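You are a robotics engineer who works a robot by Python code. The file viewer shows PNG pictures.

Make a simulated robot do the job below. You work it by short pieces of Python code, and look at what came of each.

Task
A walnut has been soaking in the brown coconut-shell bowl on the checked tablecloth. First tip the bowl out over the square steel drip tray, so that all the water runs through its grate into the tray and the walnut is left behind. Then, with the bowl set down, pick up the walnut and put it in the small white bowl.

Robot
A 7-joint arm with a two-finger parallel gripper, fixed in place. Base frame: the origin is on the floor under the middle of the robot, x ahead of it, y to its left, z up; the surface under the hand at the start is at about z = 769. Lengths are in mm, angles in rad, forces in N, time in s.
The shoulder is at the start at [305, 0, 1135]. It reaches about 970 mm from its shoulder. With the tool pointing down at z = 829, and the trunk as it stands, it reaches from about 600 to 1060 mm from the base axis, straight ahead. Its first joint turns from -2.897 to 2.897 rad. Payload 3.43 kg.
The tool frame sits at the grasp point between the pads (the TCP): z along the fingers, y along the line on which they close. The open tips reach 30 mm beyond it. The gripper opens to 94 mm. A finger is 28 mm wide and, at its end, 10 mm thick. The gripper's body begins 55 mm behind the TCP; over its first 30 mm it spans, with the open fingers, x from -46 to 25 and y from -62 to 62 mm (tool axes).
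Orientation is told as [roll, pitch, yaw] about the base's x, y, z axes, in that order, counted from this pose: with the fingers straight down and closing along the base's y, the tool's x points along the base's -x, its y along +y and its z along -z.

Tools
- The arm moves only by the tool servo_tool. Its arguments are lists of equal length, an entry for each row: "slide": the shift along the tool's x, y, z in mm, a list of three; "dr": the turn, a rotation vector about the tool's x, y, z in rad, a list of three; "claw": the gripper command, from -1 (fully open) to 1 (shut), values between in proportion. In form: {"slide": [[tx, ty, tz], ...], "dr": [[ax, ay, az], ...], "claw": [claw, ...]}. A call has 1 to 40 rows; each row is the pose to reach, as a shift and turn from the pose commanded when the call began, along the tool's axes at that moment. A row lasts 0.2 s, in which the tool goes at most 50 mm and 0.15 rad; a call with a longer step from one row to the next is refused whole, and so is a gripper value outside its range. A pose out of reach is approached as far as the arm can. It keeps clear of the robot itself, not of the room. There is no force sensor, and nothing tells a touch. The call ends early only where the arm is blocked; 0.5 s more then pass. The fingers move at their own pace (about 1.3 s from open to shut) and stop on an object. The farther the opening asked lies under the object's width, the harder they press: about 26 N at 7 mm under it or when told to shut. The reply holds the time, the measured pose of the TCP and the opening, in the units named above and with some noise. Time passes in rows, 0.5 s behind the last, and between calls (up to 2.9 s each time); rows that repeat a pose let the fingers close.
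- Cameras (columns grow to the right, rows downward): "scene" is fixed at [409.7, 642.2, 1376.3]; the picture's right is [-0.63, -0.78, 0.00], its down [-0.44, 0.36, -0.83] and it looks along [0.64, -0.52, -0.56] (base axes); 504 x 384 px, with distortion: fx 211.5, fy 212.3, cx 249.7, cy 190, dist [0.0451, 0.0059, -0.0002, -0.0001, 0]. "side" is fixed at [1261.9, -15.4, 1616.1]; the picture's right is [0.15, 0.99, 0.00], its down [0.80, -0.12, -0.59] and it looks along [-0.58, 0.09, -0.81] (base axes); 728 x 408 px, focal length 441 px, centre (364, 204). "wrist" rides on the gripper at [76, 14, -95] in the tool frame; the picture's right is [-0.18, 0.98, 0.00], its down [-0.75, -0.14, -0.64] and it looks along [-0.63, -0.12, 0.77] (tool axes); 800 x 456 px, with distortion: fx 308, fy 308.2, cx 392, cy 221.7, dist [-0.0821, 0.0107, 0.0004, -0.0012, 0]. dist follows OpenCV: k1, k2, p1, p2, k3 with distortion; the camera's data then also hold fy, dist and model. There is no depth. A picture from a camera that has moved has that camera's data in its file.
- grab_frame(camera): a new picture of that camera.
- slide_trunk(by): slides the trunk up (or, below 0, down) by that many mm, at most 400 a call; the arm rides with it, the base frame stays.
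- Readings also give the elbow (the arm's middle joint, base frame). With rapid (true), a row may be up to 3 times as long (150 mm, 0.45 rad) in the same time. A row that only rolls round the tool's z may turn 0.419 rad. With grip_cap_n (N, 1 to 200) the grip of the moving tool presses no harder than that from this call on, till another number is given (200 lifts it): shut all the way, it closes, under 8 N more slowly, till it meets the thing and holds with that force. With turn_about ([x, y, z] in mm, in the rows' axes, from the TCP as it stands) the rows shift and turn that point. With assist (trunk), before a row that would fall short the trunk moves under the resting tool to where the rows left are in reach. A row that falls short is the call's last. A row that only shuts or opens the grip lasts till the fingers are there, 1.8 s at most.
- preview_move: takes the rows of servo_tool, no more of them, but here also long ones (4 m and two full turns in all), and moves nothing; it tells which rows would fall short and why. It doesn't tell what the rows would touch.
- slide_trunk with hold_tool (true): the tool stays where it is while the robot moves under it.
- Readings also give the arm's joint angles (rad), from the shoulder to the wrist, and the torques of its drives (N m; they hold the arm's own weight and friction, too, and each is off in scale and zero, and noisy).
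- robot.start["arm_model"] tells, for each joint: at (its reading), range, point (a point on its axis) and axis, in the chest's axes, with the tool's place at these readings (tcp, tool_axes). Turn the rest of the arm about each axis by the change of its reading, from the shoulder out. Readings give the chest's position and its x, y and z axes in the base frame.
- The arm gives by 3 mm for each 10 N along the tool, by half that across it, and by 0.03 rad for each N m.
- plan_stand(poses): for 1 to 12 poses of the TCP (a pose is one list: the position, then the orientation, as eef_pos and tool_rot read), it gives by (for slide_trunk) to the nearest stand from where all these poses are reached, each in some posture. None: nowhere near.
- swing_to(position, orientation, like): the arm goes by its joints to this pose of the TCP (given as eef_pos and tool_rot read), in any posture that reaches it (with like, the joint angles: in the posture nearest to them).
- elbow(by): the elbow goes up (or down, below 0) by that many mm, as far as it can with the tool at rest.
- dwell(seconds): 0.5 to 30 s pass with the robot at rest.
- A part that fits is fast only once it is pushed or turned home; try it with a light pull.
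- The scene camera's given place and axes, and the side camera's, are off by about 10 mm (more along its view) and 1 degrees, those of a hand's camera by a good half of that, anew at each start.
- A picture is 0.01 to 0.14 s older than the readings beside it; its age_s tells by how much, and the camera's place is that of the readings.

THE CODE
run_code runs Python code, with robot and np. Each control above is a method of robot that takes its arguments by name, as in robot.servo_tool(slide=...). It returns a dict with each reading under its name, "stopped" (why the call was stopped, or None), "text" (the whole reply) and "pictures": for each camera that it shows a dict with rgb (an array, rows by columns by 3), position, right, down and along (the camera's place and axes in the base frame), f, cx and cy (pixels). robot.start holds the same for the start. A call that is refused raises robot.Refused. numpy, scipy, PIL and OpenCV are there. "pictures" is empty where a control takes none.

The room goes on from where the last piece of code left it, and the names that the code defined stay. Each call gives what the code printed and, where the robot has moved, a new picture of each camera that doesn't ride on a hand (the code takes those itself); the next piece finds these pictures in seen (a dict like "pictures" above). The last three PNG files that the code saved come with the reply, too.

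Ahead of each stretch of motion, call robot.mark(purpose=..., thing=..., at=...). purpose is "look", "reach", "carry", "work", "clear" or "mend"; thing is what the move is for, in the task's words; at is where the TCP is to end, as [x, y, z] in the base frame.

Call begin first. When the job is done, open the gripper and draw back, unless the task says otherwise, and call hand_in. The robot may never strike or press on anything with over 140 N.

Request:
begin()

```text
The code runs in /workdir/runs/start0.
t: 0.0
eef_pos: [660.1, -223.6, 1131.5]
tool_rot: [0.0, 0.002, 0.0]
width: 93.9
joint angles: [-0.321, 1.623, 1.042, 2.046, -1.881, -2.011, -1.808]
joint torques: [0.29, 19.86, -6.13, -1.31, -0.29, -0.18, -0.04]
elbow: [697.9, 95.0, 1175.9]
trunk travel left (down, up): [-250.0, 240.0]
chest position: [306.9, -1.0, 1133.3]
chest axes: [[1.0, 0.0004, -0.0016], [-0.0004, 1.0, -0.0001], [0.0016, 0.0001, 1.0]]
at 0 s; pictures: scene, side
```

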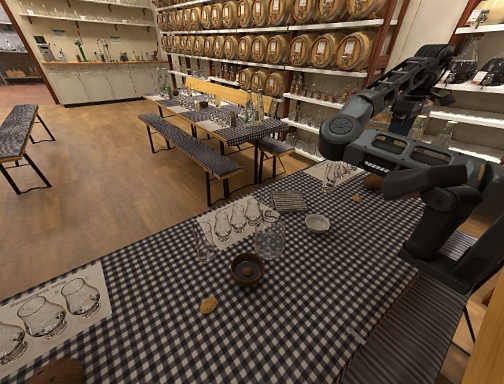

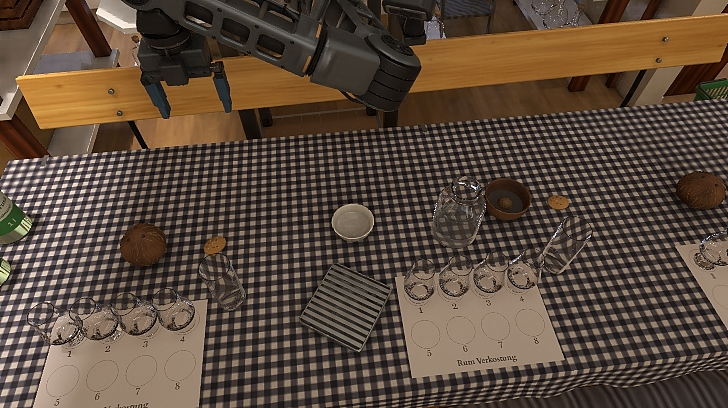

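```python
import numpy as np, cv2
from PIL import Image
print(robot.start.keys())
for k,v in robot.start.items():
    if k not in ('pictures',): print(k, v)
P0=robot.start['pictures']
for k,v in P0.items():
    print(k,{a:(b if a!='rgb' else b.shape) for a,b in v.items()})
def crop(rgb,x0,y0,x1,y1,s,name):
    im=Image.fromarray(rgb[y0:y1,x0:x1]).resize(((x1-x0)*s,(y1-y0)*s),Image.BICUBIC); im.save(name)
crop(P0['side']['rgb'],280,150,620,380,4,'a.png')
crop(P0['scene']['rgb'],180,160,380,330,6,'b.png')
w=robot.grab_frame(camera='wrist')
print(w.keys())
Image.fromarray(w['pictures']['wrist']['rgb']).save('c.png')
print({a:(b if a!='rgb' else b.shape) for a,b in w['pictures']['wrist'].items()})
```

```text
dict_keys(['stopped', 'text', 't', 'eef_pos', 'tool_rot', 'width', 'joint angles', 'joint torques', 'elbow', 'trunk travel left (down, up)', 'chest position', 'chest axes', 'pictures', 'arm_model'])
stopped None
text t: 0.0
eef_pos: [660.1, -223.6, 1131.5]
tool_rot: [0.0, 0.002, 0.0]
width: 93.9
joint angles: [-0.321, 1.623, 1.042, 2.046, -1.881, -2.011, -1.808]
joint torques: [0.29, 19.86, -6.13, -1.31, -0.29, -0.18, -0.04]
elbow: [697.9, 95.0, 1175.9]
trunk travel left (down, up): [-250.0, 240.0]
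chest position: [306.9, -1.0, 1133.3]
chest axes: [[1.0, 0.0004, -0.0016], [-0.0004, 1.0, -0.0001], [0.0016, 0.0001, 1.0]]
t 0.0
eef_pos [660.1, -223.6, 1131.5]
tool_rot [0.0, 0.002, 0.0]
width 93.9
joint angles [-0.321, 1.623, 1.042, 2.046, -1.881, -2.011, -1.808]
joint torques [0.29, 19.86, -6.13, -1.31, -0.29, -0.18, -0.04]
elbow [697.9, 95.0, 1175.9]
trunk travel left (down, up) [-250.0, 240.0]
chest position [306.9, -1.0, 1133.3]
chest axes [[1.0, 0.0004, -0.0016], [-0.0004, 1.0, -0.0001], [0.0016, 0.0001, 1.0]]
arm_model {'at': [-0.32027, 1.62228, 1.04109, 2.04483, -1.88077, -2.00992, -1.80764], 'range': [[-2.86234, 2.86234], [-1.46608, 2.16421], [-2.56563, 2.56563], [0.03491, 2.56563], [-2.86234, 2.86234], [-2.00713, 2.00713], [-3.00197, 3.00197]], 'point': [[-2.0, -0.1, 101.3], [-1.8, -0.1, 1.3], [112.7, 37.9, 7.8], [389.6, 94.3, 42.4], [402.5, -10.1, 101.8], [350.6, -223.8, 205.1], [350.7, -223.8, 135.1]], 'axis': [[0.0016, 0.0001, -1.0], [0.3149, -0.9491, 0.0004], [0.9478, 0.3145, 0.053], [0.2026, -0.4654, -0.8616], [-0.2135, -0.8797, 0.425], [-0.972, 0.2351, -0.0016], [0.0016, -0.0002, -1.0]], 'slides': [False, False, False, False, False, False, False], 'tcp': [350.9, -223.8, 0.1], 'tool_axes': [[-1.0, 0.0006, -0.0016], [0.0006, 1.0, -0.0002], [0.0016, -0.0002, -1.0]]}
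scene {'position': array([ 409.7,  642.2, 1376.3]), 'right': array([-0.6292, -0.7772,  0.    ]), 'down': array([-0.4388,  0.3552, -0.8254]), 'along': array([ 0.6415, -0.5194, -0.5646]), 'f': 211.5, 'cx': 249.7, 'cy': 190.0, 'fy': 212.3, 'dist': array([ 0.0451,  0.0059, -0.0002, -0.0001,  0.    ]), 'model': 'radial', 'age_s': 0.046, 'rgb': (384, 504, 3)}
wrist {'position': array([ 582.8, -209.6, 1227.5]), 'right': array([ 1.855e-01,  9.827e-01, -8.000e-04]), 'down': array([ 0.7553, -0.1421,  0.6397]), 'along': array([ 0.6286, -0.1192, -0.7686]), 'f': 308.0, 'cx': 392.0, 'cy': 221.7, 'fy': 308.2, 'dist': array([-0.0821,  0.0107,  0.0004, -0.0012,  0.    ]), 'model': 'radial', 'age_s': 0.025, 'rgb': (456, 800, 3)}
side {'position': array([1261.9,  -15.4, 1616.1]), 'right': array([0.1532, 0.9882, 0.    ]), 'down': array([ 0.8008, -0.1242, -0.586 ]), 'along': array([-0.579 ,  0.0898, -0.8103]), 'f': 440.9, 'cx': 364.0, 'cy': 204.0, 'age_s': 0.049, 'rgb': (408, 728, 3)}
dict_keys(['stopped', 'text', 'taken', 'pictures'])
{'position': array([ 582.8, -209.6, 1227.5]), 'right': array([ 1.855e-01,  9.827e-01, -8.000e-04]), 'down': array([ 0.7553, -0.1421,  0.6397]), 'along': array([ 0.6286, -0.1192, -0.7686]), 'f': 308.0, 'cx': 392.0, 'cy': 221.7, 'fy': 308.2, 'dist': array([-0.0821,  0.0107,  0.0004, -0.0012,  0.    ]), 'model': 'radial', 'age_s': 0.025, 'rgb': (456, 800, 3)}
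at 0 s; pictures: a.png, b.png, c.png
```

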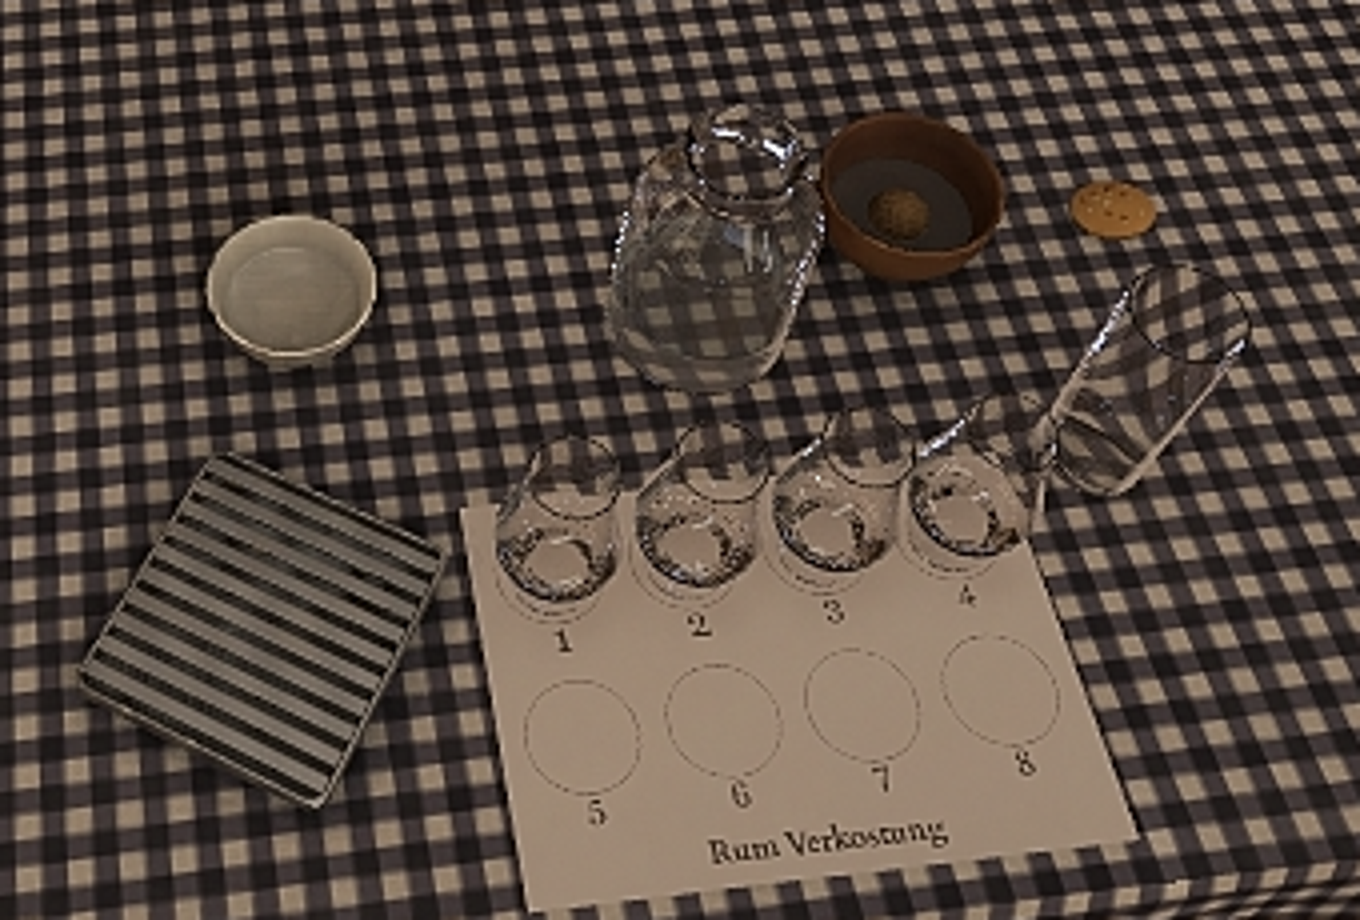

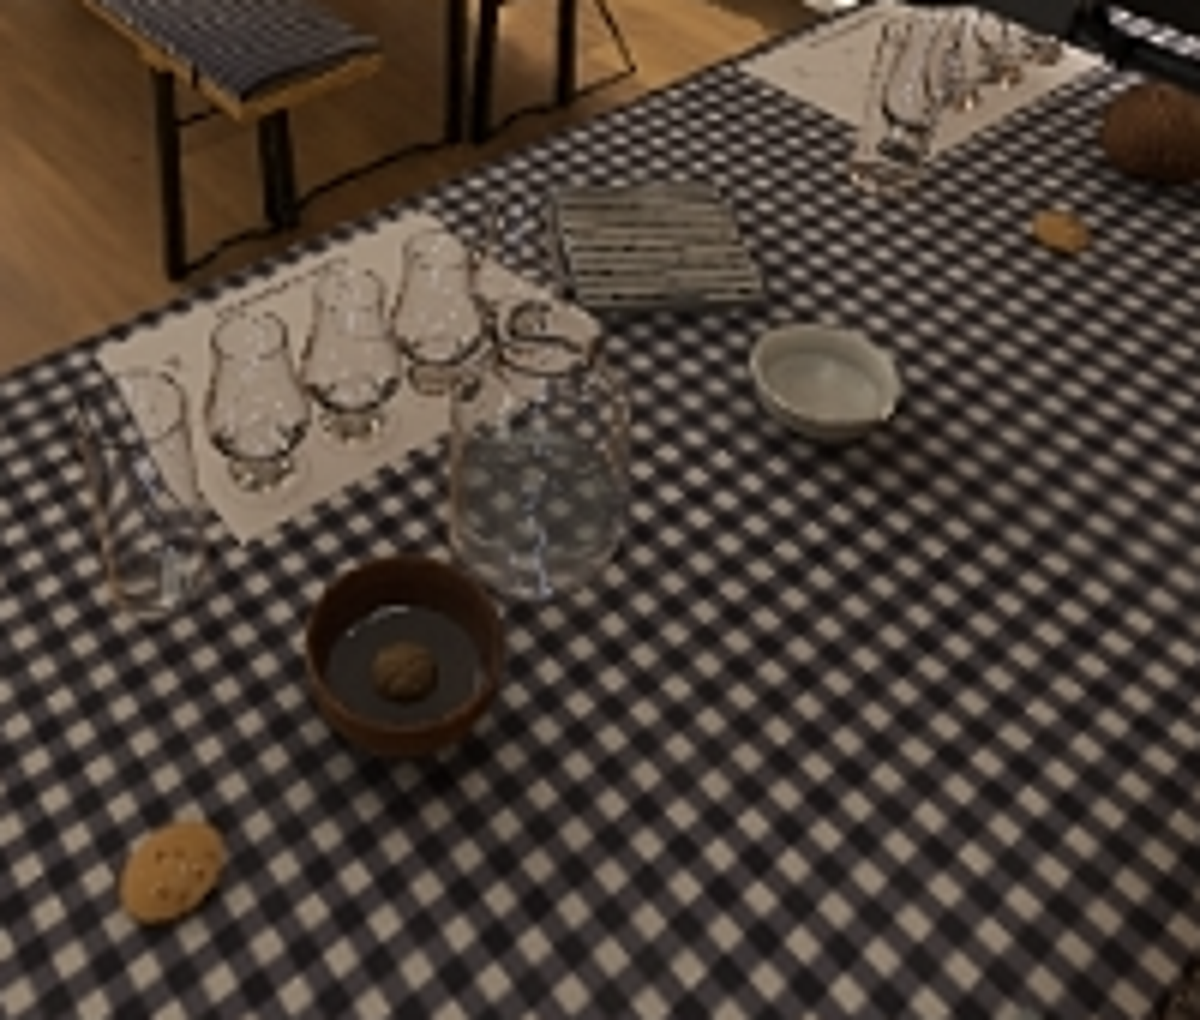

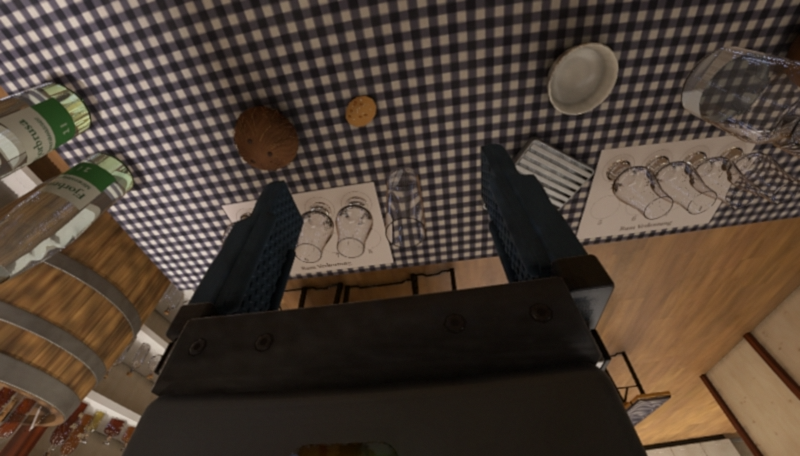

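```python
from scipy.spatial.transform import Rotation as Rot
from scipy.optimize import least_squares
def grab(cam,n=1):
    ps=[robot.grab_frame(camera=cam)['pictures'][cam] for _ in range(n)]
    p=dict(ps[-1]); p['rgb']=np.clip(np.mean([q['rgb'].astype(float) for q in ps],0)+.5,0,255).astype(np.uint8)
    for k in ('position','right','down','along'): p[k]=np.mean([q[k] for q in ps],0)
    return p
def Kd(c):
    return np.array([[c['f'],0,c['cx']],[0,c.get('fy',c['f']),c['cy']],[0,0,1.]]), np.array(c.get('dist',np.zeros(5)),float)
def Rc(c):
    M=np.array([c['right'],c['down'],c['along']],float).T
    u,s,vt=np.linalg.svd(M); return u@vt
def ray(c,uv):
    K,d=Kd(c); n=cv2.undistortPointsIter(np.array([[uv]],float),K,d,None,None,(3,100,1e-9))[0,0]
    v=Rc(c)@np.array([n[0],n[1],1.]); return v/np.linalg.norm(v)
def onz(c,uv,z):
    v=ray(c,uv); return c['position']+v*(z-c['position'][2])/v[2]
def proj(c,X):
    K,d=Kd(c); X=np.atleast_2d(X).astype(float); Y=(X-c['position'])@Rc(c)
    return cv2.projectPoints(Y,np.zeros(3),np.zeros(3),K,d)[0][:,0]
def tri(obs):
    A=np.zeros((3,3));b=np.zeros(3)
    for c,uv in obs:
        v=ray(c,uv);M=np.eye(3)-np.outer(v,v);A+=M;b+=M@c['position']
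    X=np.linalg.solve(A,b); return X,[np.round(proj(c,X)[0]-uv,1) for c,uv in obs]
def cropg(rgb,x0,y0,x1,y1,s,name,gain=1.0,grid=10,pts=None):
    a=rgb.astype(float)/255; a=np.clip(a**(1/gain),0,1)
    sub=(a[y0:y1,x0:x1]*255).astype(np.uint8)
    im=cv2.resize(sub,((x1-x0)*s,(y1-y0)*s),interpolation=cv2.INTER_CUBIC)
    if grid:
        for x in range((x0+grid-1)//grid*grid,x1,grid):
            X=int((x-x0+.5)*s); cv2.line(im,(X,0),(X,8),(0,255,0),1); cv2.putText(im,str(x),(X-12,20),0,.38,(255,255,0),1)
        for y in range((y0+grid-1)//grid*grid,y1,grid):
            Y=int((y-y0+.5)*s); cv2.line(im,(0,Y),(8,Y),(0,255,0),1); cv2.putText(im,str(y),(10,Y+4),0,.38,(255,255,0),1)
    if pts is not None:
        for p in pts:
            cv2.circle(im,(int((p[0]-x0+.5)*s),int((p[1]-y0+.5)*s)),1,(0,255,255),-1)
    Image.fromarray(im).save(name)
S=grab('side',8);C=grab('scene',8);W0=grab('wrist',8)
cropg(S['rgb'],420,160,610,300,7,'a.png',1.5)
cropg(S['rgb'],285,190,425,365,6,'b.png',1.5)
cropg(W0['rgb'],490,20,800,250,4,'c.png',1.5,20)
```

```text
at 0 s; pictures: a.png, b.png, c.png
```

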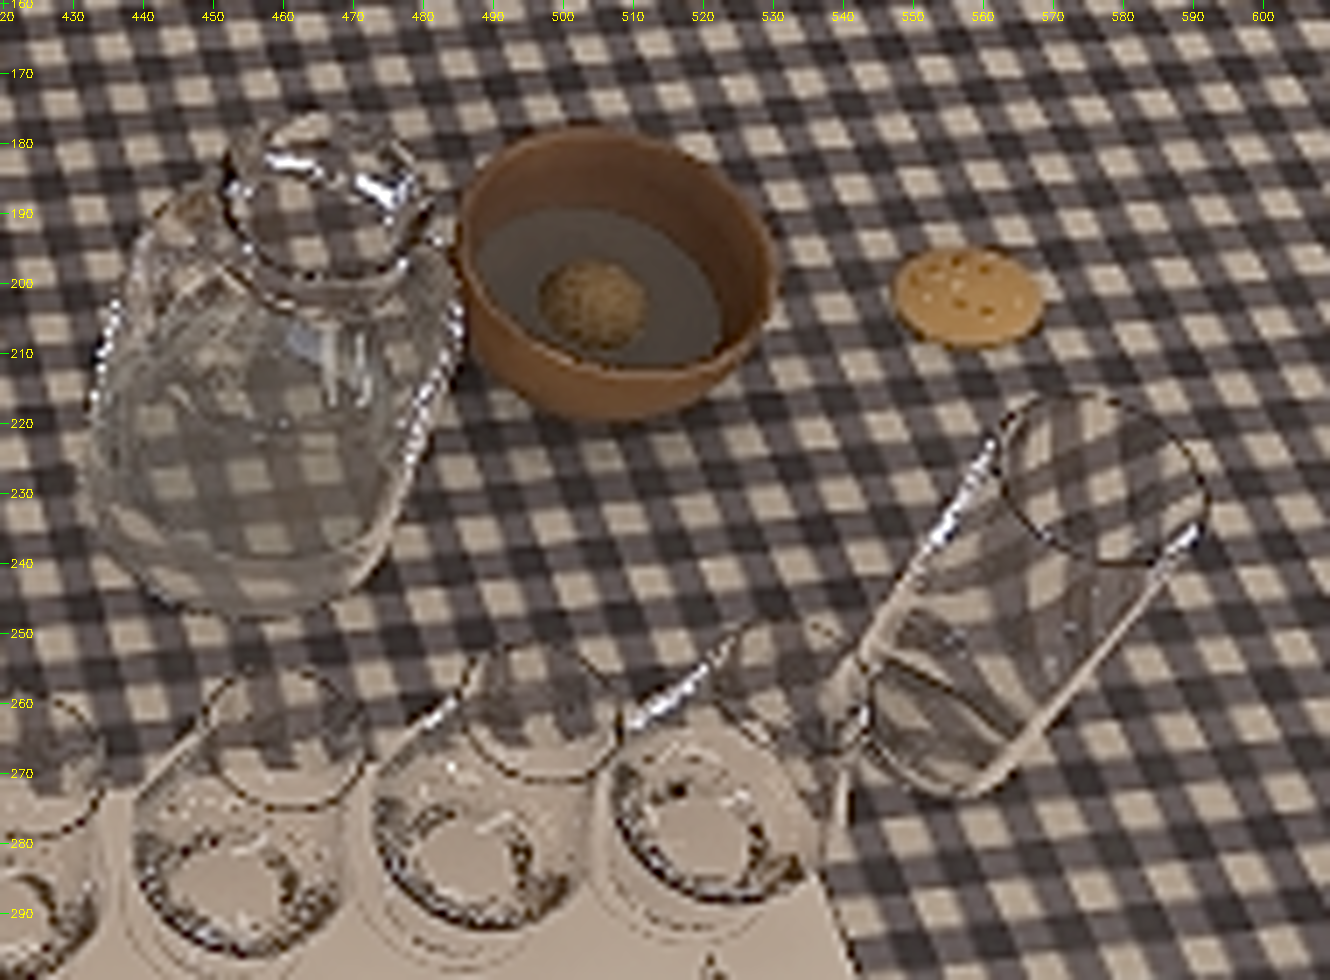

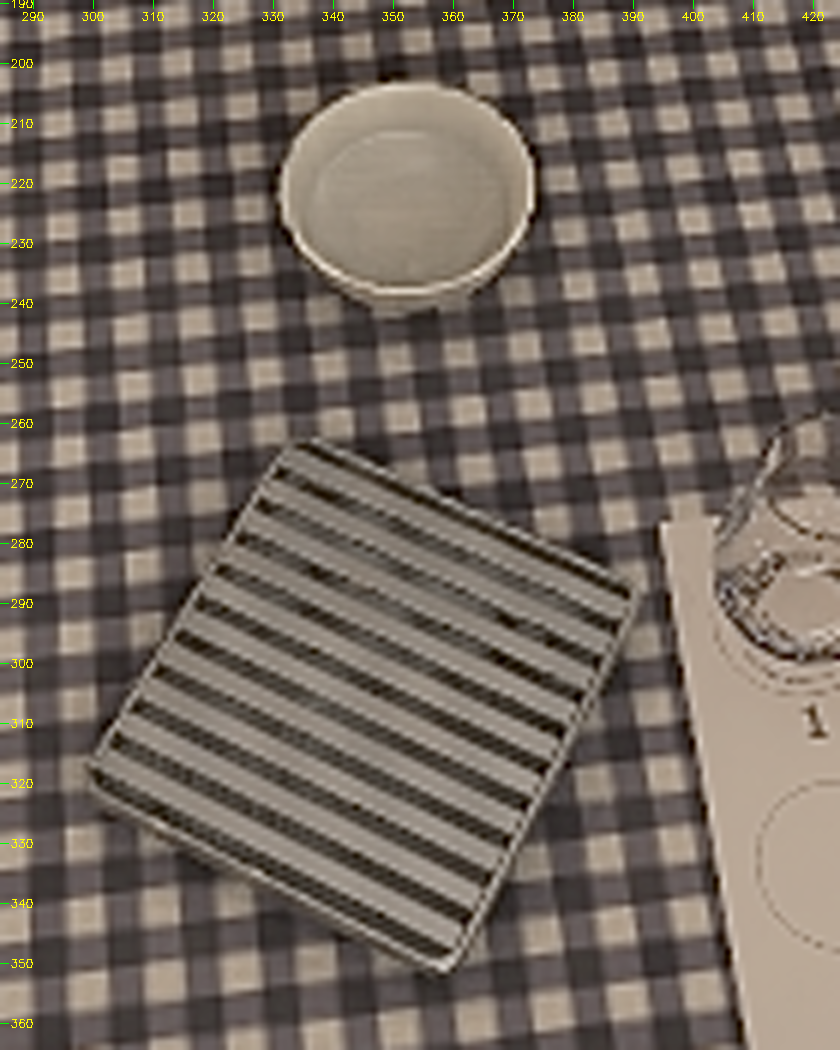

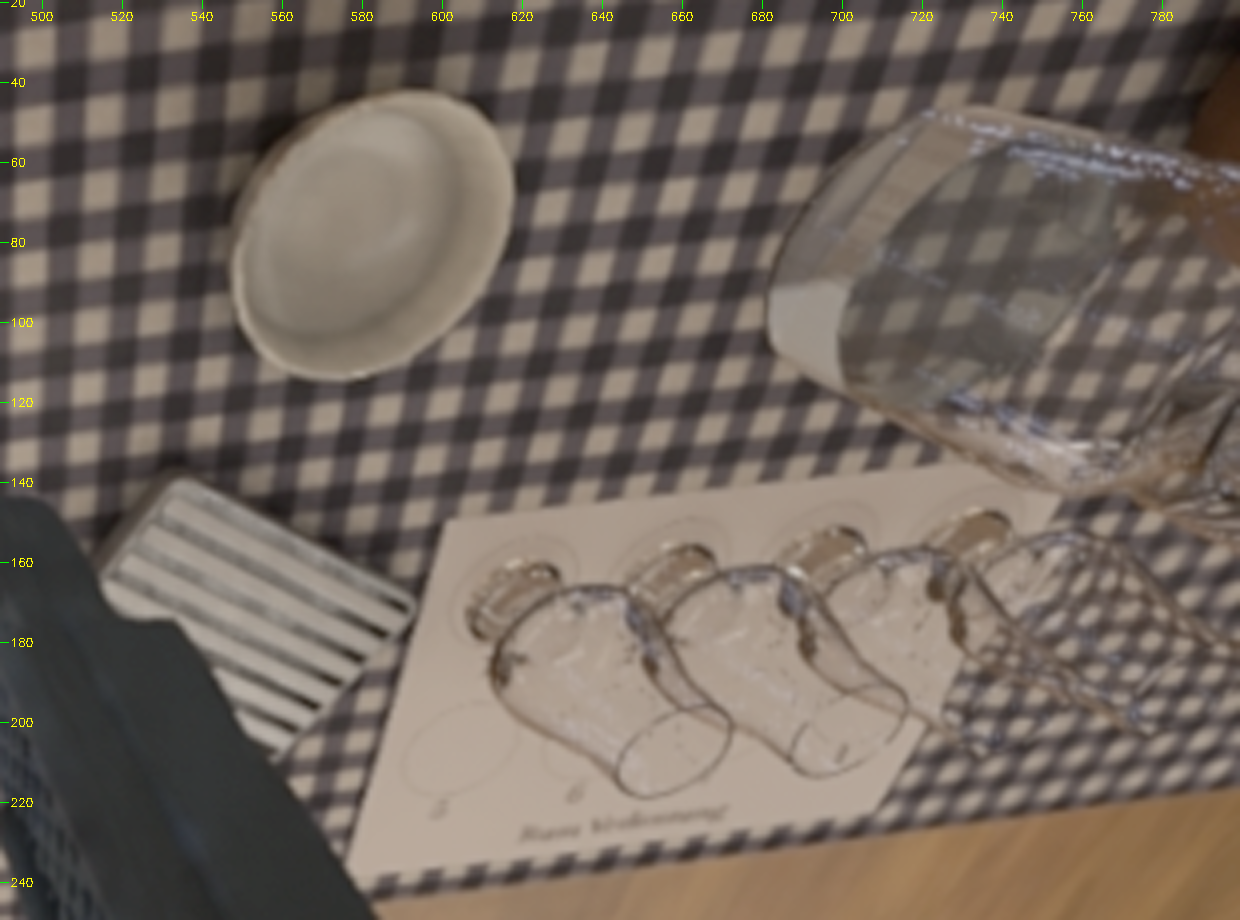

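```python
cropg(C['rgb'],185,180,345,325,8,'a.png',1.5)
cropg(S['rgb'],20,200,260,408,5,'b.png',1.5)
cropg(W0['rgb'],210,80,450,290,5,'c.png',1.5,20)
```

```text
at 0 s; pictures: a.png, b.png, c.png
```

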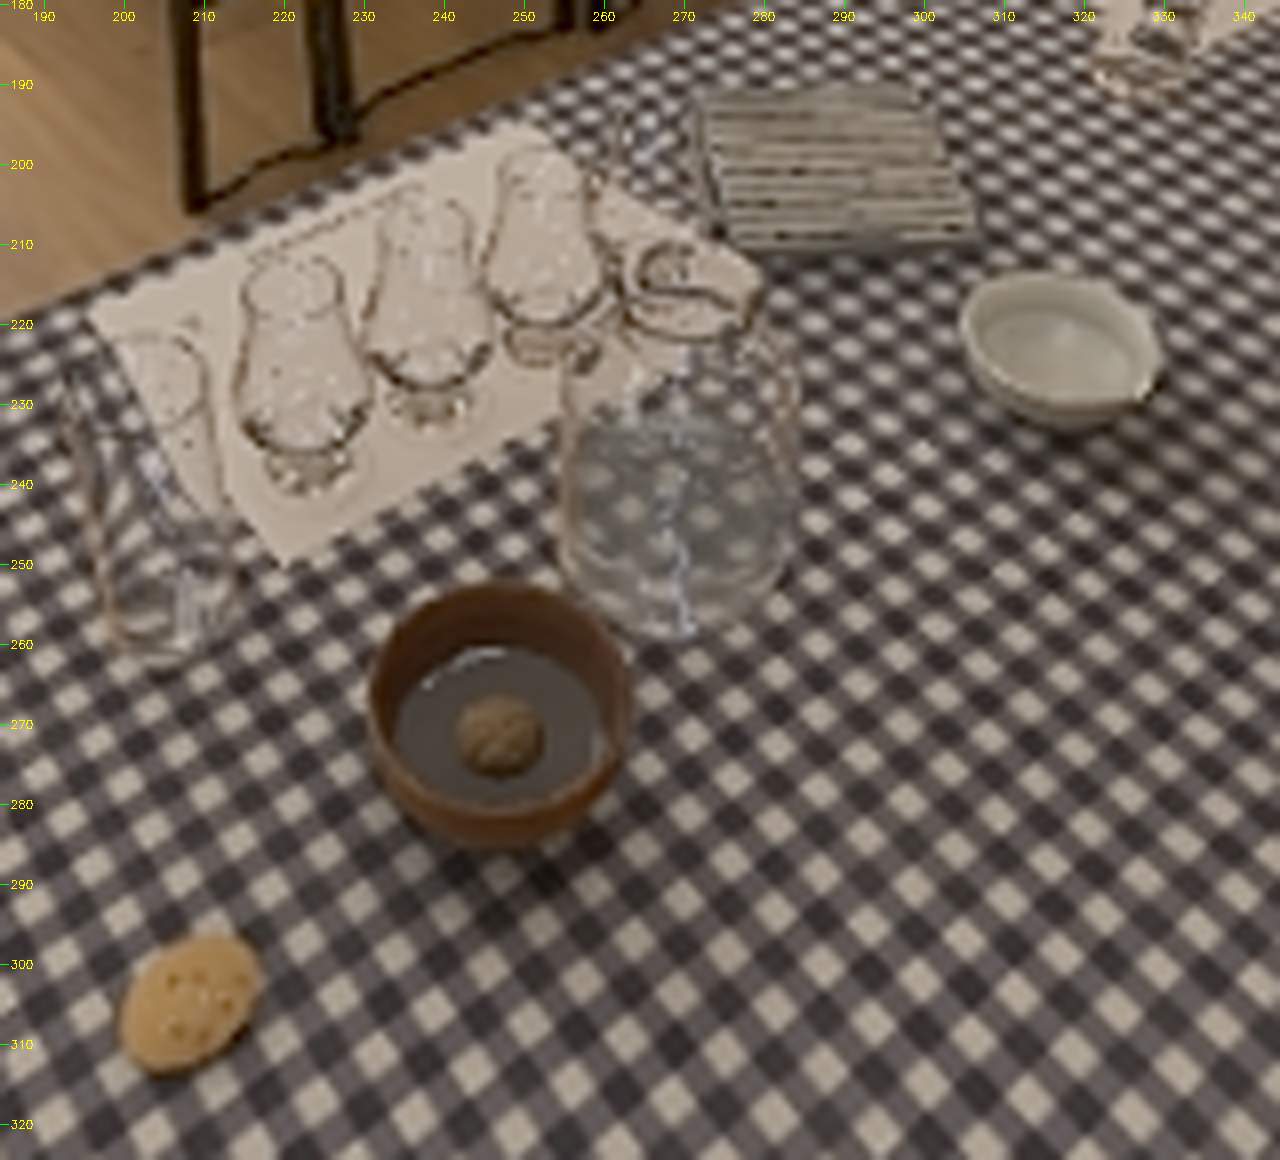

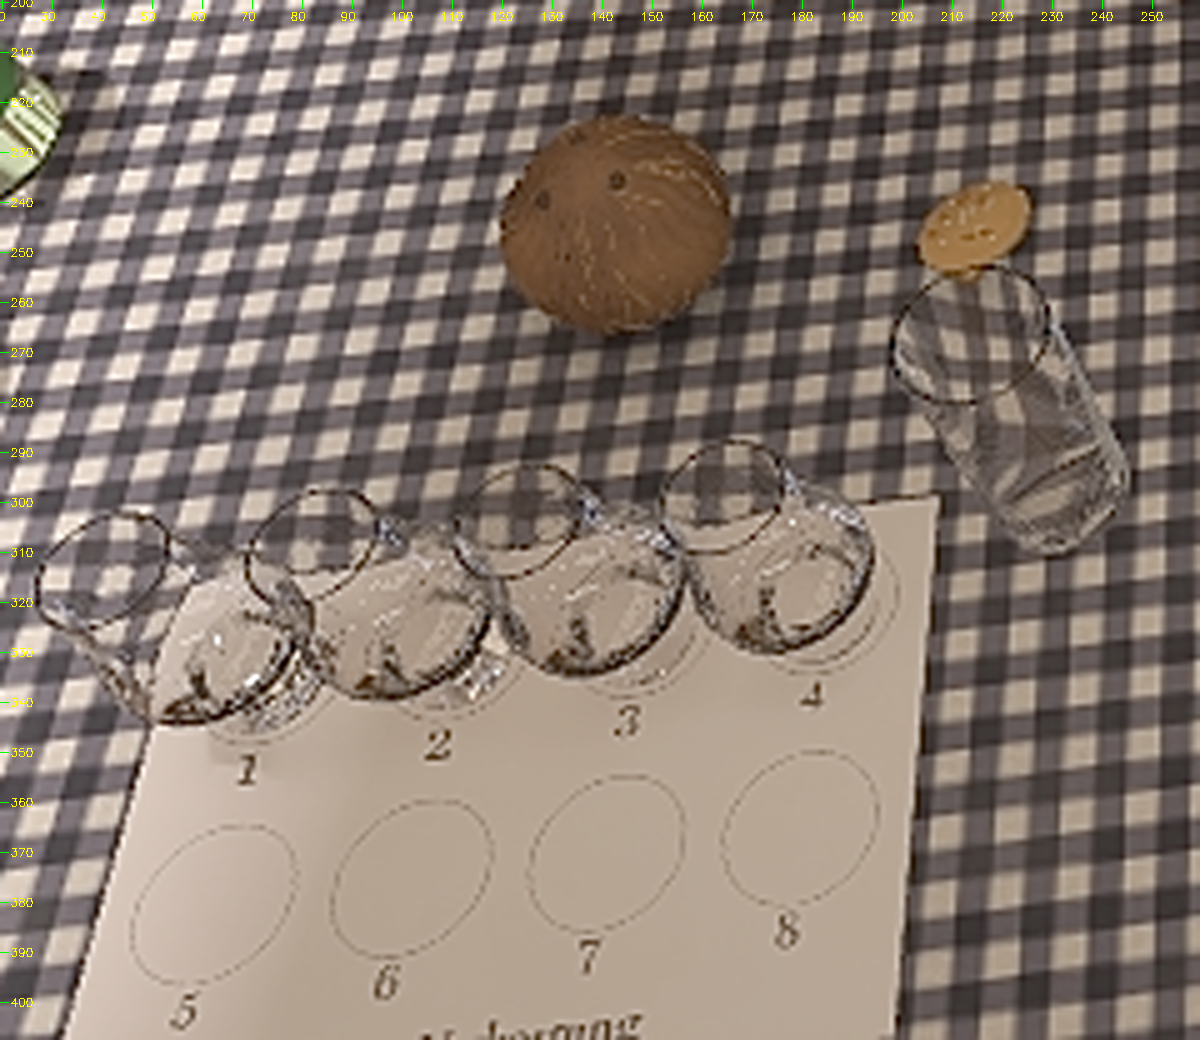

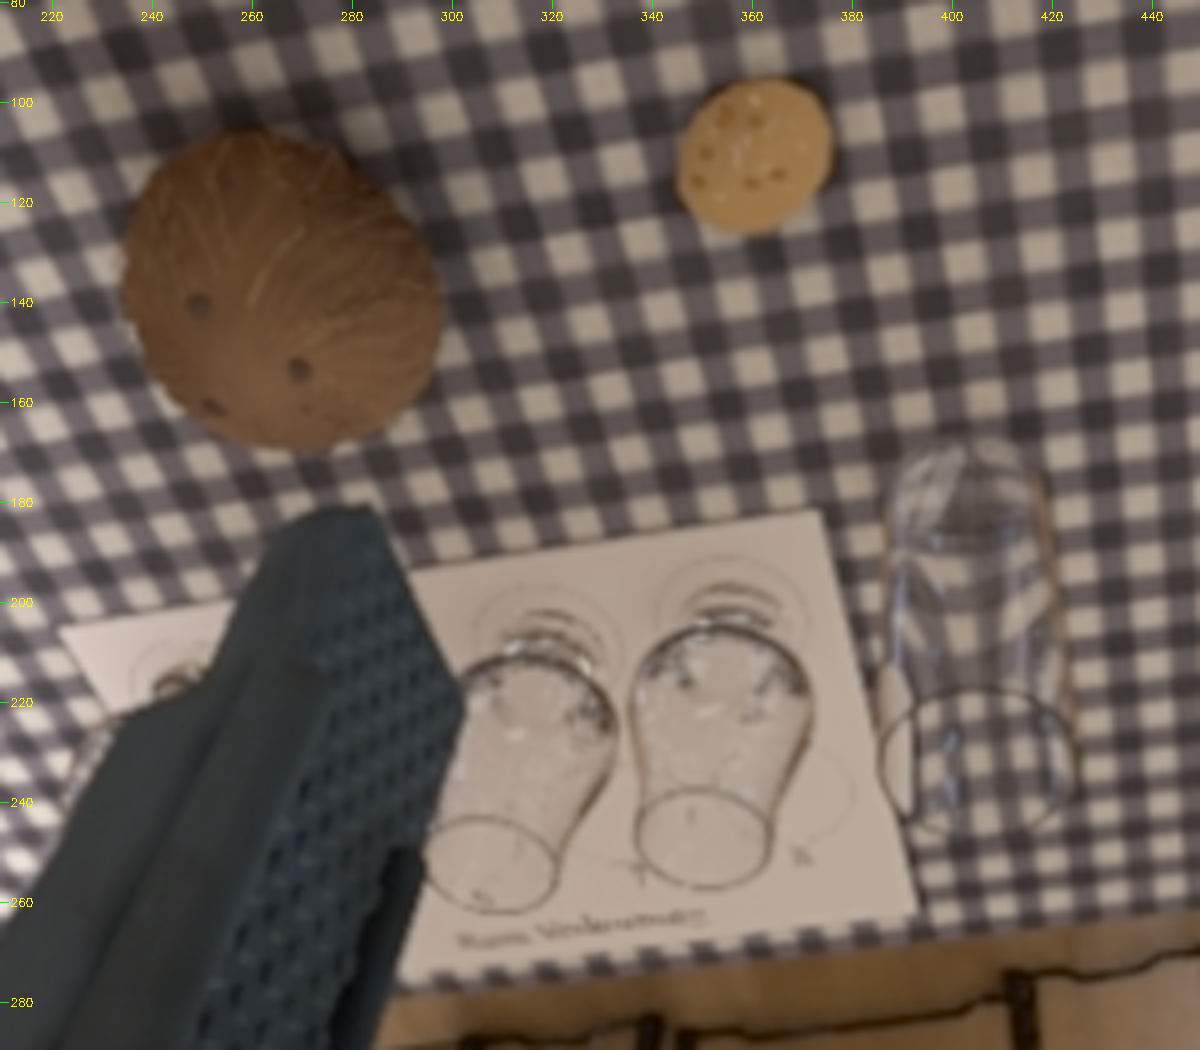

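```python
obs={
'P1a':{'S':(394.7,276.5),'W':(601,149.5)},
'P1b':{'S':(411.3,377.5),'W':(575.8,238.8),'C':(249.9,194.6)},
'P1c':{'S':(564.3,358.3),'W':(708.5,221.5),'C':(195.5,218.4)},
'P2':{'S':(207.5,298.7),'W':(373.5,181.5)},
'ck1':{'S':(214.3,244.5),'W':(360.5,110.5),'C':(356.2,198.2)},
'ck2':{'S':(557.8,201.9),'C':(208.3,304.9)},
'wb':{'S':(352.5,220.7),'W':(583,78.3),'C':(317,221.6)},
'nut':{'S':(504.1,202.8),'C':(247,271.6)},
'bb':{'S':(507.5,195.5),'C':(247,266.6)},
'tA':{'S':(334.5,261.8),'W':(534,138.5),'C':(307,209.8)},
'tB':{'S':(391.7,287.5),'W':(594.5,171),'C':(275.8,211)},
'tC':{'S':(359.8,352.2),'C':(271.8,192)},
'tD':{'S':(298.5,319.2),'C':(298.9,190)},
'coc1':{'S':(143,235.7),'W':(269.3,153.5)},
'coc2':{'S':(128.1,239.5),'W':(249.3,140.5)},
}
cams={'S':S,'C':C,'W':W0}
for k,o in obs.items():
    X,e=tri([(cams[c],uv) for c,uv in o.items()]); print(k,X.round(1),e)
def adj(c,p):
    d=dict(c);R=Rc(c)@Rot.from_rotvec(p[3:]).as_matrix()
    d['position']=c['position']+Rc(c)@p[:3];d['right'],d['down'],d['along']=R.T;return d
names=list(obs)
X0=np.array([tri([(cams[c],uv) for c,uv in obs[k].items()])[0] for k in names])
def res(p):
    cc={k:adj(cams[k],p[6*i:6*i+6]) for i,k in enumerate('SCW')}
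    X=p[18:].reshape(-1,3);r=[]
    for k,x in zip(names,X):
        for c,uv in obs[k].items(): r+=list((proj(cc[c],x)[0]-uv)/0.6)
        if k[0]=='P': r.append((x[2]-769.5)/1.)
    sig=np.array([6,6,10,.01,.01,.01]*2+[3,3,5,.006,.006,.006])
    return np.r_[r,p[:18]/sig]
f=least_squares(res,np.r_[np.zeros(18),X0.ravel()],x_scale=np.r_[[1,1,1,.001,.001,.001]*3,np.ones(X0.size)])
print(f.cost,f.x[:18].reshape(3,6).round(4))
for k,x in zip(names,f.x[18:].reshape(-1,3)): print(k,x.round(1))
S1,C1,W1=[adj(cams[k],f.x[6*i:6*i+6]) for i,k in enumerate('SCW')]
cropg(S['rgb'],120,20,260,130,8,'a.png',1.6)
```

```text
P1a [862.3 103.1 773.9] [array([-4.1,  3.2]), array([ 7.2, -2.2])]
P1b [1069.1   99.8  768.6] [array([-1.4,  5.3]), array([ 5.1, -2.7]), array([ 1.1, -0.6])]
P1c [1078.4  392.2  769.2] [array([-1. ,  4.5]), array([ 5.5, -1.7]), array([ 0.9, -0.3])]
P2 [ 850.9 -282.4  782.6] [array([-5.5,  0.7]), array([ 5.8, -2.3])]
ck1 [ 726.6 -273.2  774. ] [array([-3.5,  3.6]), array([ 7.3, -6.3]), array([ 1. , -1.3])]
ck2 [725.4 533.  774.4] [array([0.7, 0.2]), array([0.6, 0. ])]
wb [728.3  36.5 797.4] [array([-2.3,  4.1]), array([ 7.9, -4.8]), array([ 0.7, -0.6])]
nut [724.9 394.9 798.5] [array([0.9, 0.4]), array([ 0.7, -0. ])]
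bb [723.8 395.9 824.9] [array([0.8, 0.3]), array([ 0.6, -0. ])]
tA [815.  -15.7 778.3] [array([-2.8,  4.8]), array([ 7.5, -6.1]), array([ 0.6, -1.2])]
tB [893.9  96.2 778.9] [array([-1.4,  5.5]), array([ 7. , -5.1]), array([ 1.1, -1.2])]
tC [1004.7   18.1  779.8] [array([0.8, 0.5]), array([ 0.4, -0. ])]
tD [925.9 -90.6 787.1] [array([1. , 0.7]), array([ 0.5, -0.1])]
coc1 [ 732.8 -390.3  867.1] [array([-5.3, -0.8]), array([ 7.2, -2.5])]
coc2 [ 720.5 -427.5  841. ] [array([-3. , -0.5]), array([ 4.1, -1.4])]
19.118528175444386 [[-5.96660e+00  2.98120e+00 -1.08557e+01 -8.80000e-03 -5.80000e-03
  -4.20000e-03]
 [ 4.97190e+00 -2.32720e+00  3.32280e+00  6.10000e-03  4.00000e-04
  -7.70000e-03]
 [ 2.81910e+00 -5.57800e-01 -3.09600e+00  2.40000e-03  1.00000e-03
   1.70000e-03]]
P1a [866.4 100.5 769.2]
P1b [1073.5   93.9  769.6]
P1c [1081.7  387.8  769.5]
P2 [ 859.2 -290.9  769.6]
ck1 [ 732.  -282.1  772.8]
ck2 [731.3 522.3 767.9]
wb [731.1  30.1 799.6]
nut [731.5 382.6 793.3]
bb [730.3 383.8 820. ]
tA [819.8 -22.7 781.3]
tB [897.6  88.6 782.9]
tC [1016.1    4.7  778.9]
tD [ 937.2 -105.5  786.5]
coc1 [ 738.4 -405.   851.4]
coc2 [ 725.8 -443.4  822.4]
at 0 s; pictures: a.png
```

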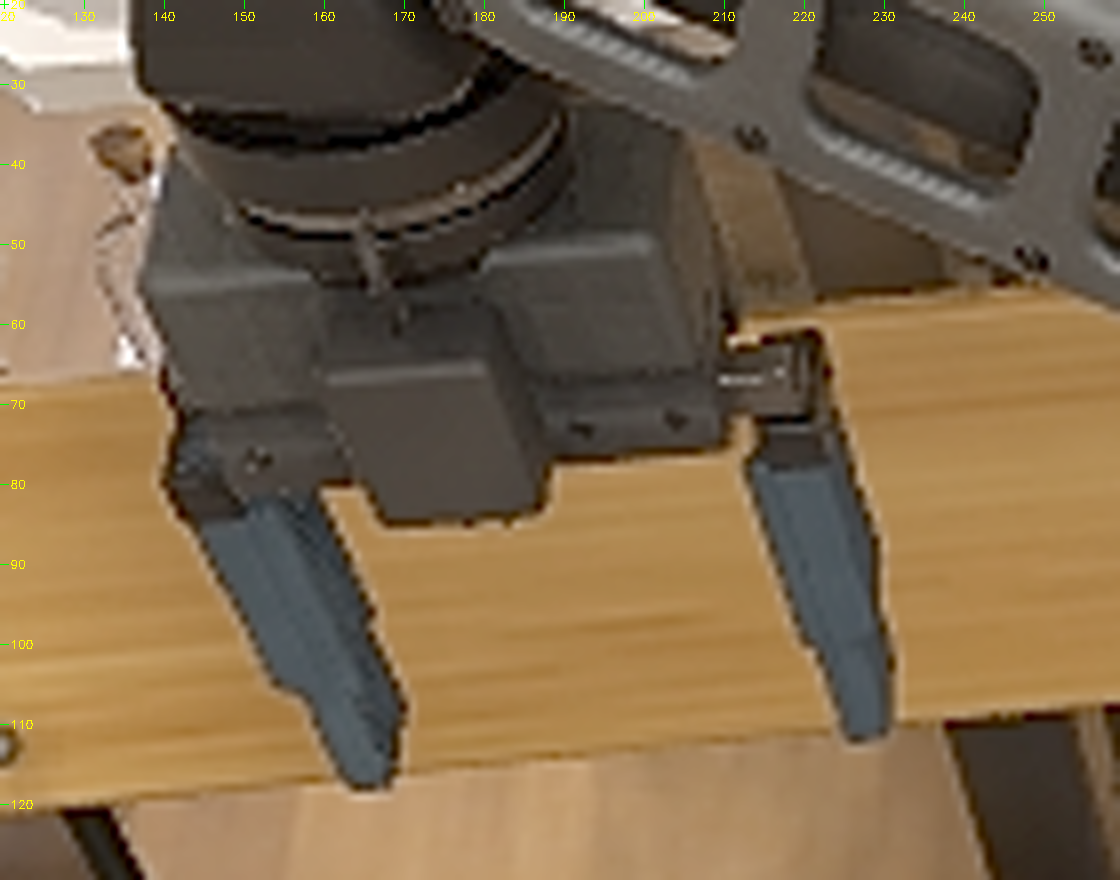

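```python
R0=np.diag([-1.,1,-1])
def Rtool(rpy): return Rot.from_euler('xyz',rpy).as_matrix()@R0
def rpy_of(R): return Rot.from_matrix(R@R0.T).as_euler('xyz')
p0=np.array(robot.start['eef_pos']);Rs=Rtool(robot.start['tool_rot'])
for nm,cc in (('S',S),('S1',S1),('W0',W0),('W1',W1)):
    print(nm,[proj(cc,p0+Rs@np.array([x,y,30]))[0].round(1) for y in (-52,52) for x in (-7,7)])
# rim fit of brown bowl
def circ(c,r,n=72):
    t=np.linspace(0,2*np.pi,n,endpoint=False);return np.c_[c[0]+r*np.cos(t),c[1]+r*np.sin(t),np.full(n,c[2])]
def uv(x0,y0,s,pts): return (np.array(pts,float)/s+[x0,y0]-.5)
rimS=uv(420,160,7,[(456,240),(475,185),(520,145),(590,126),(660,137),(730,180),(768,235),(777,280),(760,330),(715,365),(640,381),(560,365),(495,322),(465,280)])
rimC=uv(185,180,8,[(368,700),(385,640),(430,598),(500,579),(570,598),(615,645),(633,700),(615,760),(570,800),(500,816),(430,800),(385,755)])
for z in (815,820,825):
  for cc,r_ in ((S1,rimS),(C1,rimC)):
    X=np.array([onz(cc,u,z) for u in r_]); ff=least_squares(lambda p:np.hypot(X[:,0]-p[0],X[:,1]-p[1])-p[2],[730,384,50]);print(z,ff.x.round(1),np.abs(ff.fun).max().round(1))
wS=uv(285,190,6,[(279,190),(300,130),(350,93),(410,80),(480,98),(525,140),(537,190),(515,245),(465,283),(400,297),(335,280),(293,240)])
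X=np.array([onz(S1,u,800) for u in wS]); ff=least_squares(lambda p:np.hypot(X[:,0]-p[0],X[:,1]-p[1])-p[2],[730,30,50]);print('white',ff.x.round(1))
# carafe
print('carafe mouth',tri([(S1,uv(420,160,7,[(326,196)])[0]),(C1,uv(185,180,8,[(688,290)])[0])]))
print('carafe base',[onz(S1,u,772).round() for u in uv(420,160,7,[(250,620),(88,500),(395,540)])],[onz(C1,u,772).round() for u in uv(185,180,8,[(680,640),(562,540),(795,540)])])
print('tall glass',tri([(S1,uv(420,160,7,[(1105,478)])[0]),(C1,uv(185,180,8,[(135,385)])[0])]))
print('glass 4',tri([(S1,uv(420,160,7,[(800,690)])[0]),(C1,uv(185,180,8,[(290,285)])[0])]))
print('glass 1',tri([(S1,uv(280,150,4,[(575,477)])[0]),(W1,uv(490,20,4,[(674,751)])[0])]))
print('tall glass2',tri([(S1,uv(20,200,5,[(973,334)])[0]),(W1,uv(210,80,5,[(978,765)])[0])]))
print('nut width', np.linalg.norm(onz(S1,uv(420,160,7,[(537,300)])[0],793)-onz(S1,uv(420,160,7,[(648,305)])[0],793)))
print('table edges',[onz(S1,u,769).round() for u in [(100,152),(364,128),(700,100),(364,402),(700,365)]])
```

```text
S [array([156. , 118.9]), array([156.9, 113.2]), array([219.2, 112.3]), array([219.5, 106.8])]
S1 [array([165.6, 113.7]), array([166.5, 108.1]), array([227.7, 107.4]), array([227.9, 101.9])]
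W0 [array([296.7, 206.9]), array([286. , 184.5]), array([502.9, 174.9]), array([503.9, 148.6])]
W1 [array([292.9, 209.2]), array([282.2, 187.3]), array([494.6, 177.5]), array([495.1, 151.9])]
815 [726.4 386.3  51.4] 1.8
815 [735.6 380.   51.7] 1.7
820 [729.8 383.8  51.1] 1.8
820 [732.6 382.3  51.3] 1.7
825 [733.1 381.3  50.8] 1.8
825 [729.7 384.5  50.8] 1.7
white [731.9  29.   48. ]
carafe mouth (array([770.71783435, 255.3978322 , 926.19822052]), [array([0.2, 0.1]), array([ 0.2, -0. ])])
carafe base [array([820., 246., 772.]), array([769., 206., 772.]), array([798., 300., 772.])] [array([732., 285., 772.]), array([805., 289., 772.]), array([739., 206., 772.])]
tall glass (array([881.5634633 , 447.27702021, 905.43981055]), [array([-0., -0.]), array([-0., -0.])])
glass 4 (array([920.17153382, 353.54498041, 880.16616326]), [array([0.1, 0. ]), array([0.1, 0. ])])
glass 1 (array([911.66431374, 140.48878777, 881.20620843]), [array([-0.,  0.]), array([ 0.1, -0. ])])
tall glass2 (array([ 864.26101501, -239.7251705 ,  908.65720292]), [array([-0.9,  0.1]), array([ 1. , -0.4])])
nut width 36.310635709445044
table edges [array([ 404., -590.,  769.]), array([420., 101., 769.]), array([ 452., 1063.,  769.]), array([1102.,    0.,  769.]), array([1131.,  636.,  769.])]
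at 0 s; pictures: none, as the robot has not moved
```

```python
AM=robot.start['arm_model']
q_at=np.array(AM['at']);AX=np.array(AM['axis']);AX/=np.linalg.norm(AX,axis=1)[:,None];PT=np.array(AM['point']);RNG=np.array(AM['range'])
def fk(q,chest=np.array(robot.start['chest position']),cax=np.array(robot.start['chest axes']).T):
    R=cax.copy();t=np.array(chest,float);pts=[]
    for i in range(7):
        pts.append(R@PT[i]+t)
        Ri=Rot.from_rotvec(AX[i]*(q[i]-q_at[i])).as_matrix()
        t=t+R@(PT[i]-Ri@PT[i]);R=R@Ri
    return R@np.array(AM['tcp'])+t,R@np.array(AM['tool_axes']).T,np.array(pts)
print(fk(robot.start['joint angles']))
print(fk(np.zeros(7)))
cmd={'p':p0.copy(),'R':R0.copy()}
def rows(poses,claws,p=None,R=None):
    p=cmd['p'] if p is None else p;R=cmd['R'] if R is None else R
    return dict(slide=[(R.T@(a-p)).tolist() for a,b in poses],dr=[Rot.from_matrix(R.T@b).as_rotvec().tolist() for a,b in poses],claw=[float(c) for c in claws])
poses=[(np.array([690,100,1060.]),R0),(np.array([720,400,960.]),R0),(np.array([731,434,830.]),R0)]
r=robot.preview_move(**rows(poses,[-1]*3));print(r)
```

```text
(array([ 657.77680122, -224.10915885, 1132.66163181]), array([[-1.00000231e+00,  1.67682437e-04,  9.91873942e-04],
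       [ 1.69948498e-04,  9.99998015e-01,  2.12483790e-03],
       [-9.91434906e-04,  2.12340530e-03, -9.99999837e-01]]), array([[ 3.05062120e+02, -1.09067000e+00,  1.23460321e+03],
       [ 3.05102127e+02, -1.10056079e+00,  1.13460289e+03],
       [ 4.19565181e+02,  3.70280135e+01,  1.14100276e+03],
       [ 6.96440423e+02,  9.37201228e+01,  1.17532550e+03],
       [ 7.09397266e+02, -1.07504314e+01,  1.23458908e+03],
       [ 6.57601480e+02, -2.24585743e+02,  1.33766149e+03],
       [ 6.57658910e+02, -2.24423005e+02,  1.26766154e+03]]))
(array([305.17207947,  -1.16576917, 169.48238511]), array([[-1.00000281e+00, -1.59671257e-04, -2.46084070e-05],
       [-1.59512683e-04,  1.00000027e+00,  5.87376966e-05],
       [ 2.46791508e-05,  5.71416284e-05, -1.00000258e+00]]), array([[ 3.05062120e+02, -1.09067000e+00,  1.23460321e+03],
       [ 3.05096943e+02, -1.11267648e+00,  1.13460289e+03],
       [ 3.05192752e+02, -1.10432317e+00,  1.01378680e+03],
       [ 3.44195212e+02, -1.12726416e+00,  7.31774838e+02],
       [ 3.05160962e+02, -1.16293731e+00,  6.17448576e+02],
       [ 3.05203927e+02, -1.18984015e+00,  3.74482860e+02],
       [ 3.05191422e+02, -1.20068659e+00,  3.04482701e+02]]))
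{'stopped': None, 'text': "would fall short: row 1, 2, 3 (row 1: the arm would meet the robot's body; short by 273.0 mm and 0.0 rad; another posture of the arm reaches the last pose; with assist the robot looks for a place from which the rows are in reach)", 'would fall short': "row 1, 2, 3 (row 1: the arm would meet the robot's body; short by 273.0 mm and 0.0 rad; another posture of the arm reaches the last pose; with assist the robot looks for a place from which the rows are in reach)", 'pictures': {}}
at 0 s; pictures: scene, side
```

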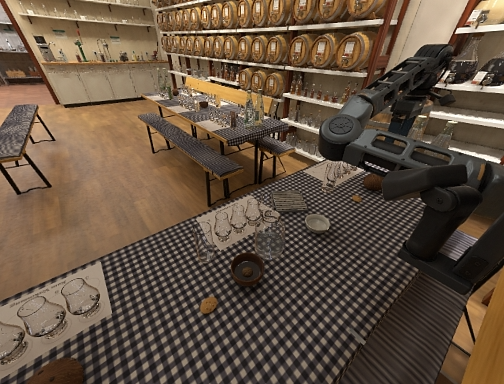

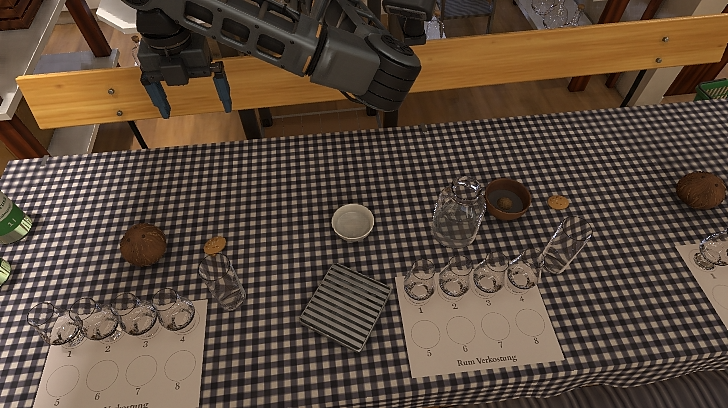

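```python
pts=fk(robot.start['joint angles'])[2]
cropg(C['rgb'],300,30,504,330,4,'a.png',1.8,20,pts=proj(C1,pts))
cropg(S['rgb'],100,0,500,160,3,'b.png',1.8,20,pts=proj(S1,pts))
print(proj(C1,pts),proj(S1,pts))
def prev(poses,p=None,R=None):
    r=robot.preview_move(**rows(poses,[-1]*len(poses),p,R));return r['text']
for tgt in ([660,-180,1100],[660,-100,1050],[700,-100,1000],[750,0,1000],[700,-223,1000],[800,-223,1050],[731,434,1000],[731,434,830]):
    print(tgt,prev([(np.array(tgt,float),R0)]))
```

```text
[[650.76262934 149.06859963]
 [578.77635541 205.22162618]
 [476.71274157 181.77625172]
 [338.86386155 135.55619091]
 [361.36402253 105.42809244]
 [431.71203913  57.12817282]
 [418.97773615  85.44287234]] [[303.72818446 -77.21119231]
 [308.98941948 -26.34627378]
 [331.92015723  -2.09907598]
 [384.16486404  67.84929608]
 [316.08482439  46.36427824]
 [139.31650615 -32.52630313]
 [160.10513971  17.77182435]]
[660, -180, 1100] every row is in reach
[660, -100, 1050] would fall short: row 1 (row 1: the arm would meet the robot's body; short by 60.0 mm and 0.0 rad; another posture of the arm reaches the last pose; with assist the robot looks for a place from which the rows are in reach)
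[700, -100, 1000] would fall short: row 1 (row 1: the arm would meet the robot's body; short by 40.0 mm and 0.0 rad; another posture of the arm reaches the last pose; with assist the robot looks for a place from which the rows are in reach)
[750, 0, 1000] would fall short: row 1 (row 1: the arm would meet the robot's body; short by 190.0 mm and 0.0 rad; another posture of the arm reaches the last pose; with assist the robot looks for a place from which the rows are in reach)
[700, -223, 1000] every row is in reach
[800, -223, 1050] every row is in reach
[731, 434, 1000] would fall short: row 1 (row 1: the arm would meet the robot's body; short by 617.0 mm and 0.0 rad; another posture of the arm reaches the last pose; with assist the robot looks for a place from which the rows are in reach)
[731, 434, 830] would fall short: row 1 (row 1: the arm would meet the robot's body; short by 662.0 mm and 0.0 rad; another posture of the arm reaches the last pose; with assist the robot looks for a place from which the rows are in reach)
at 0 s; pictures: scene, side, a.png, b.png
```

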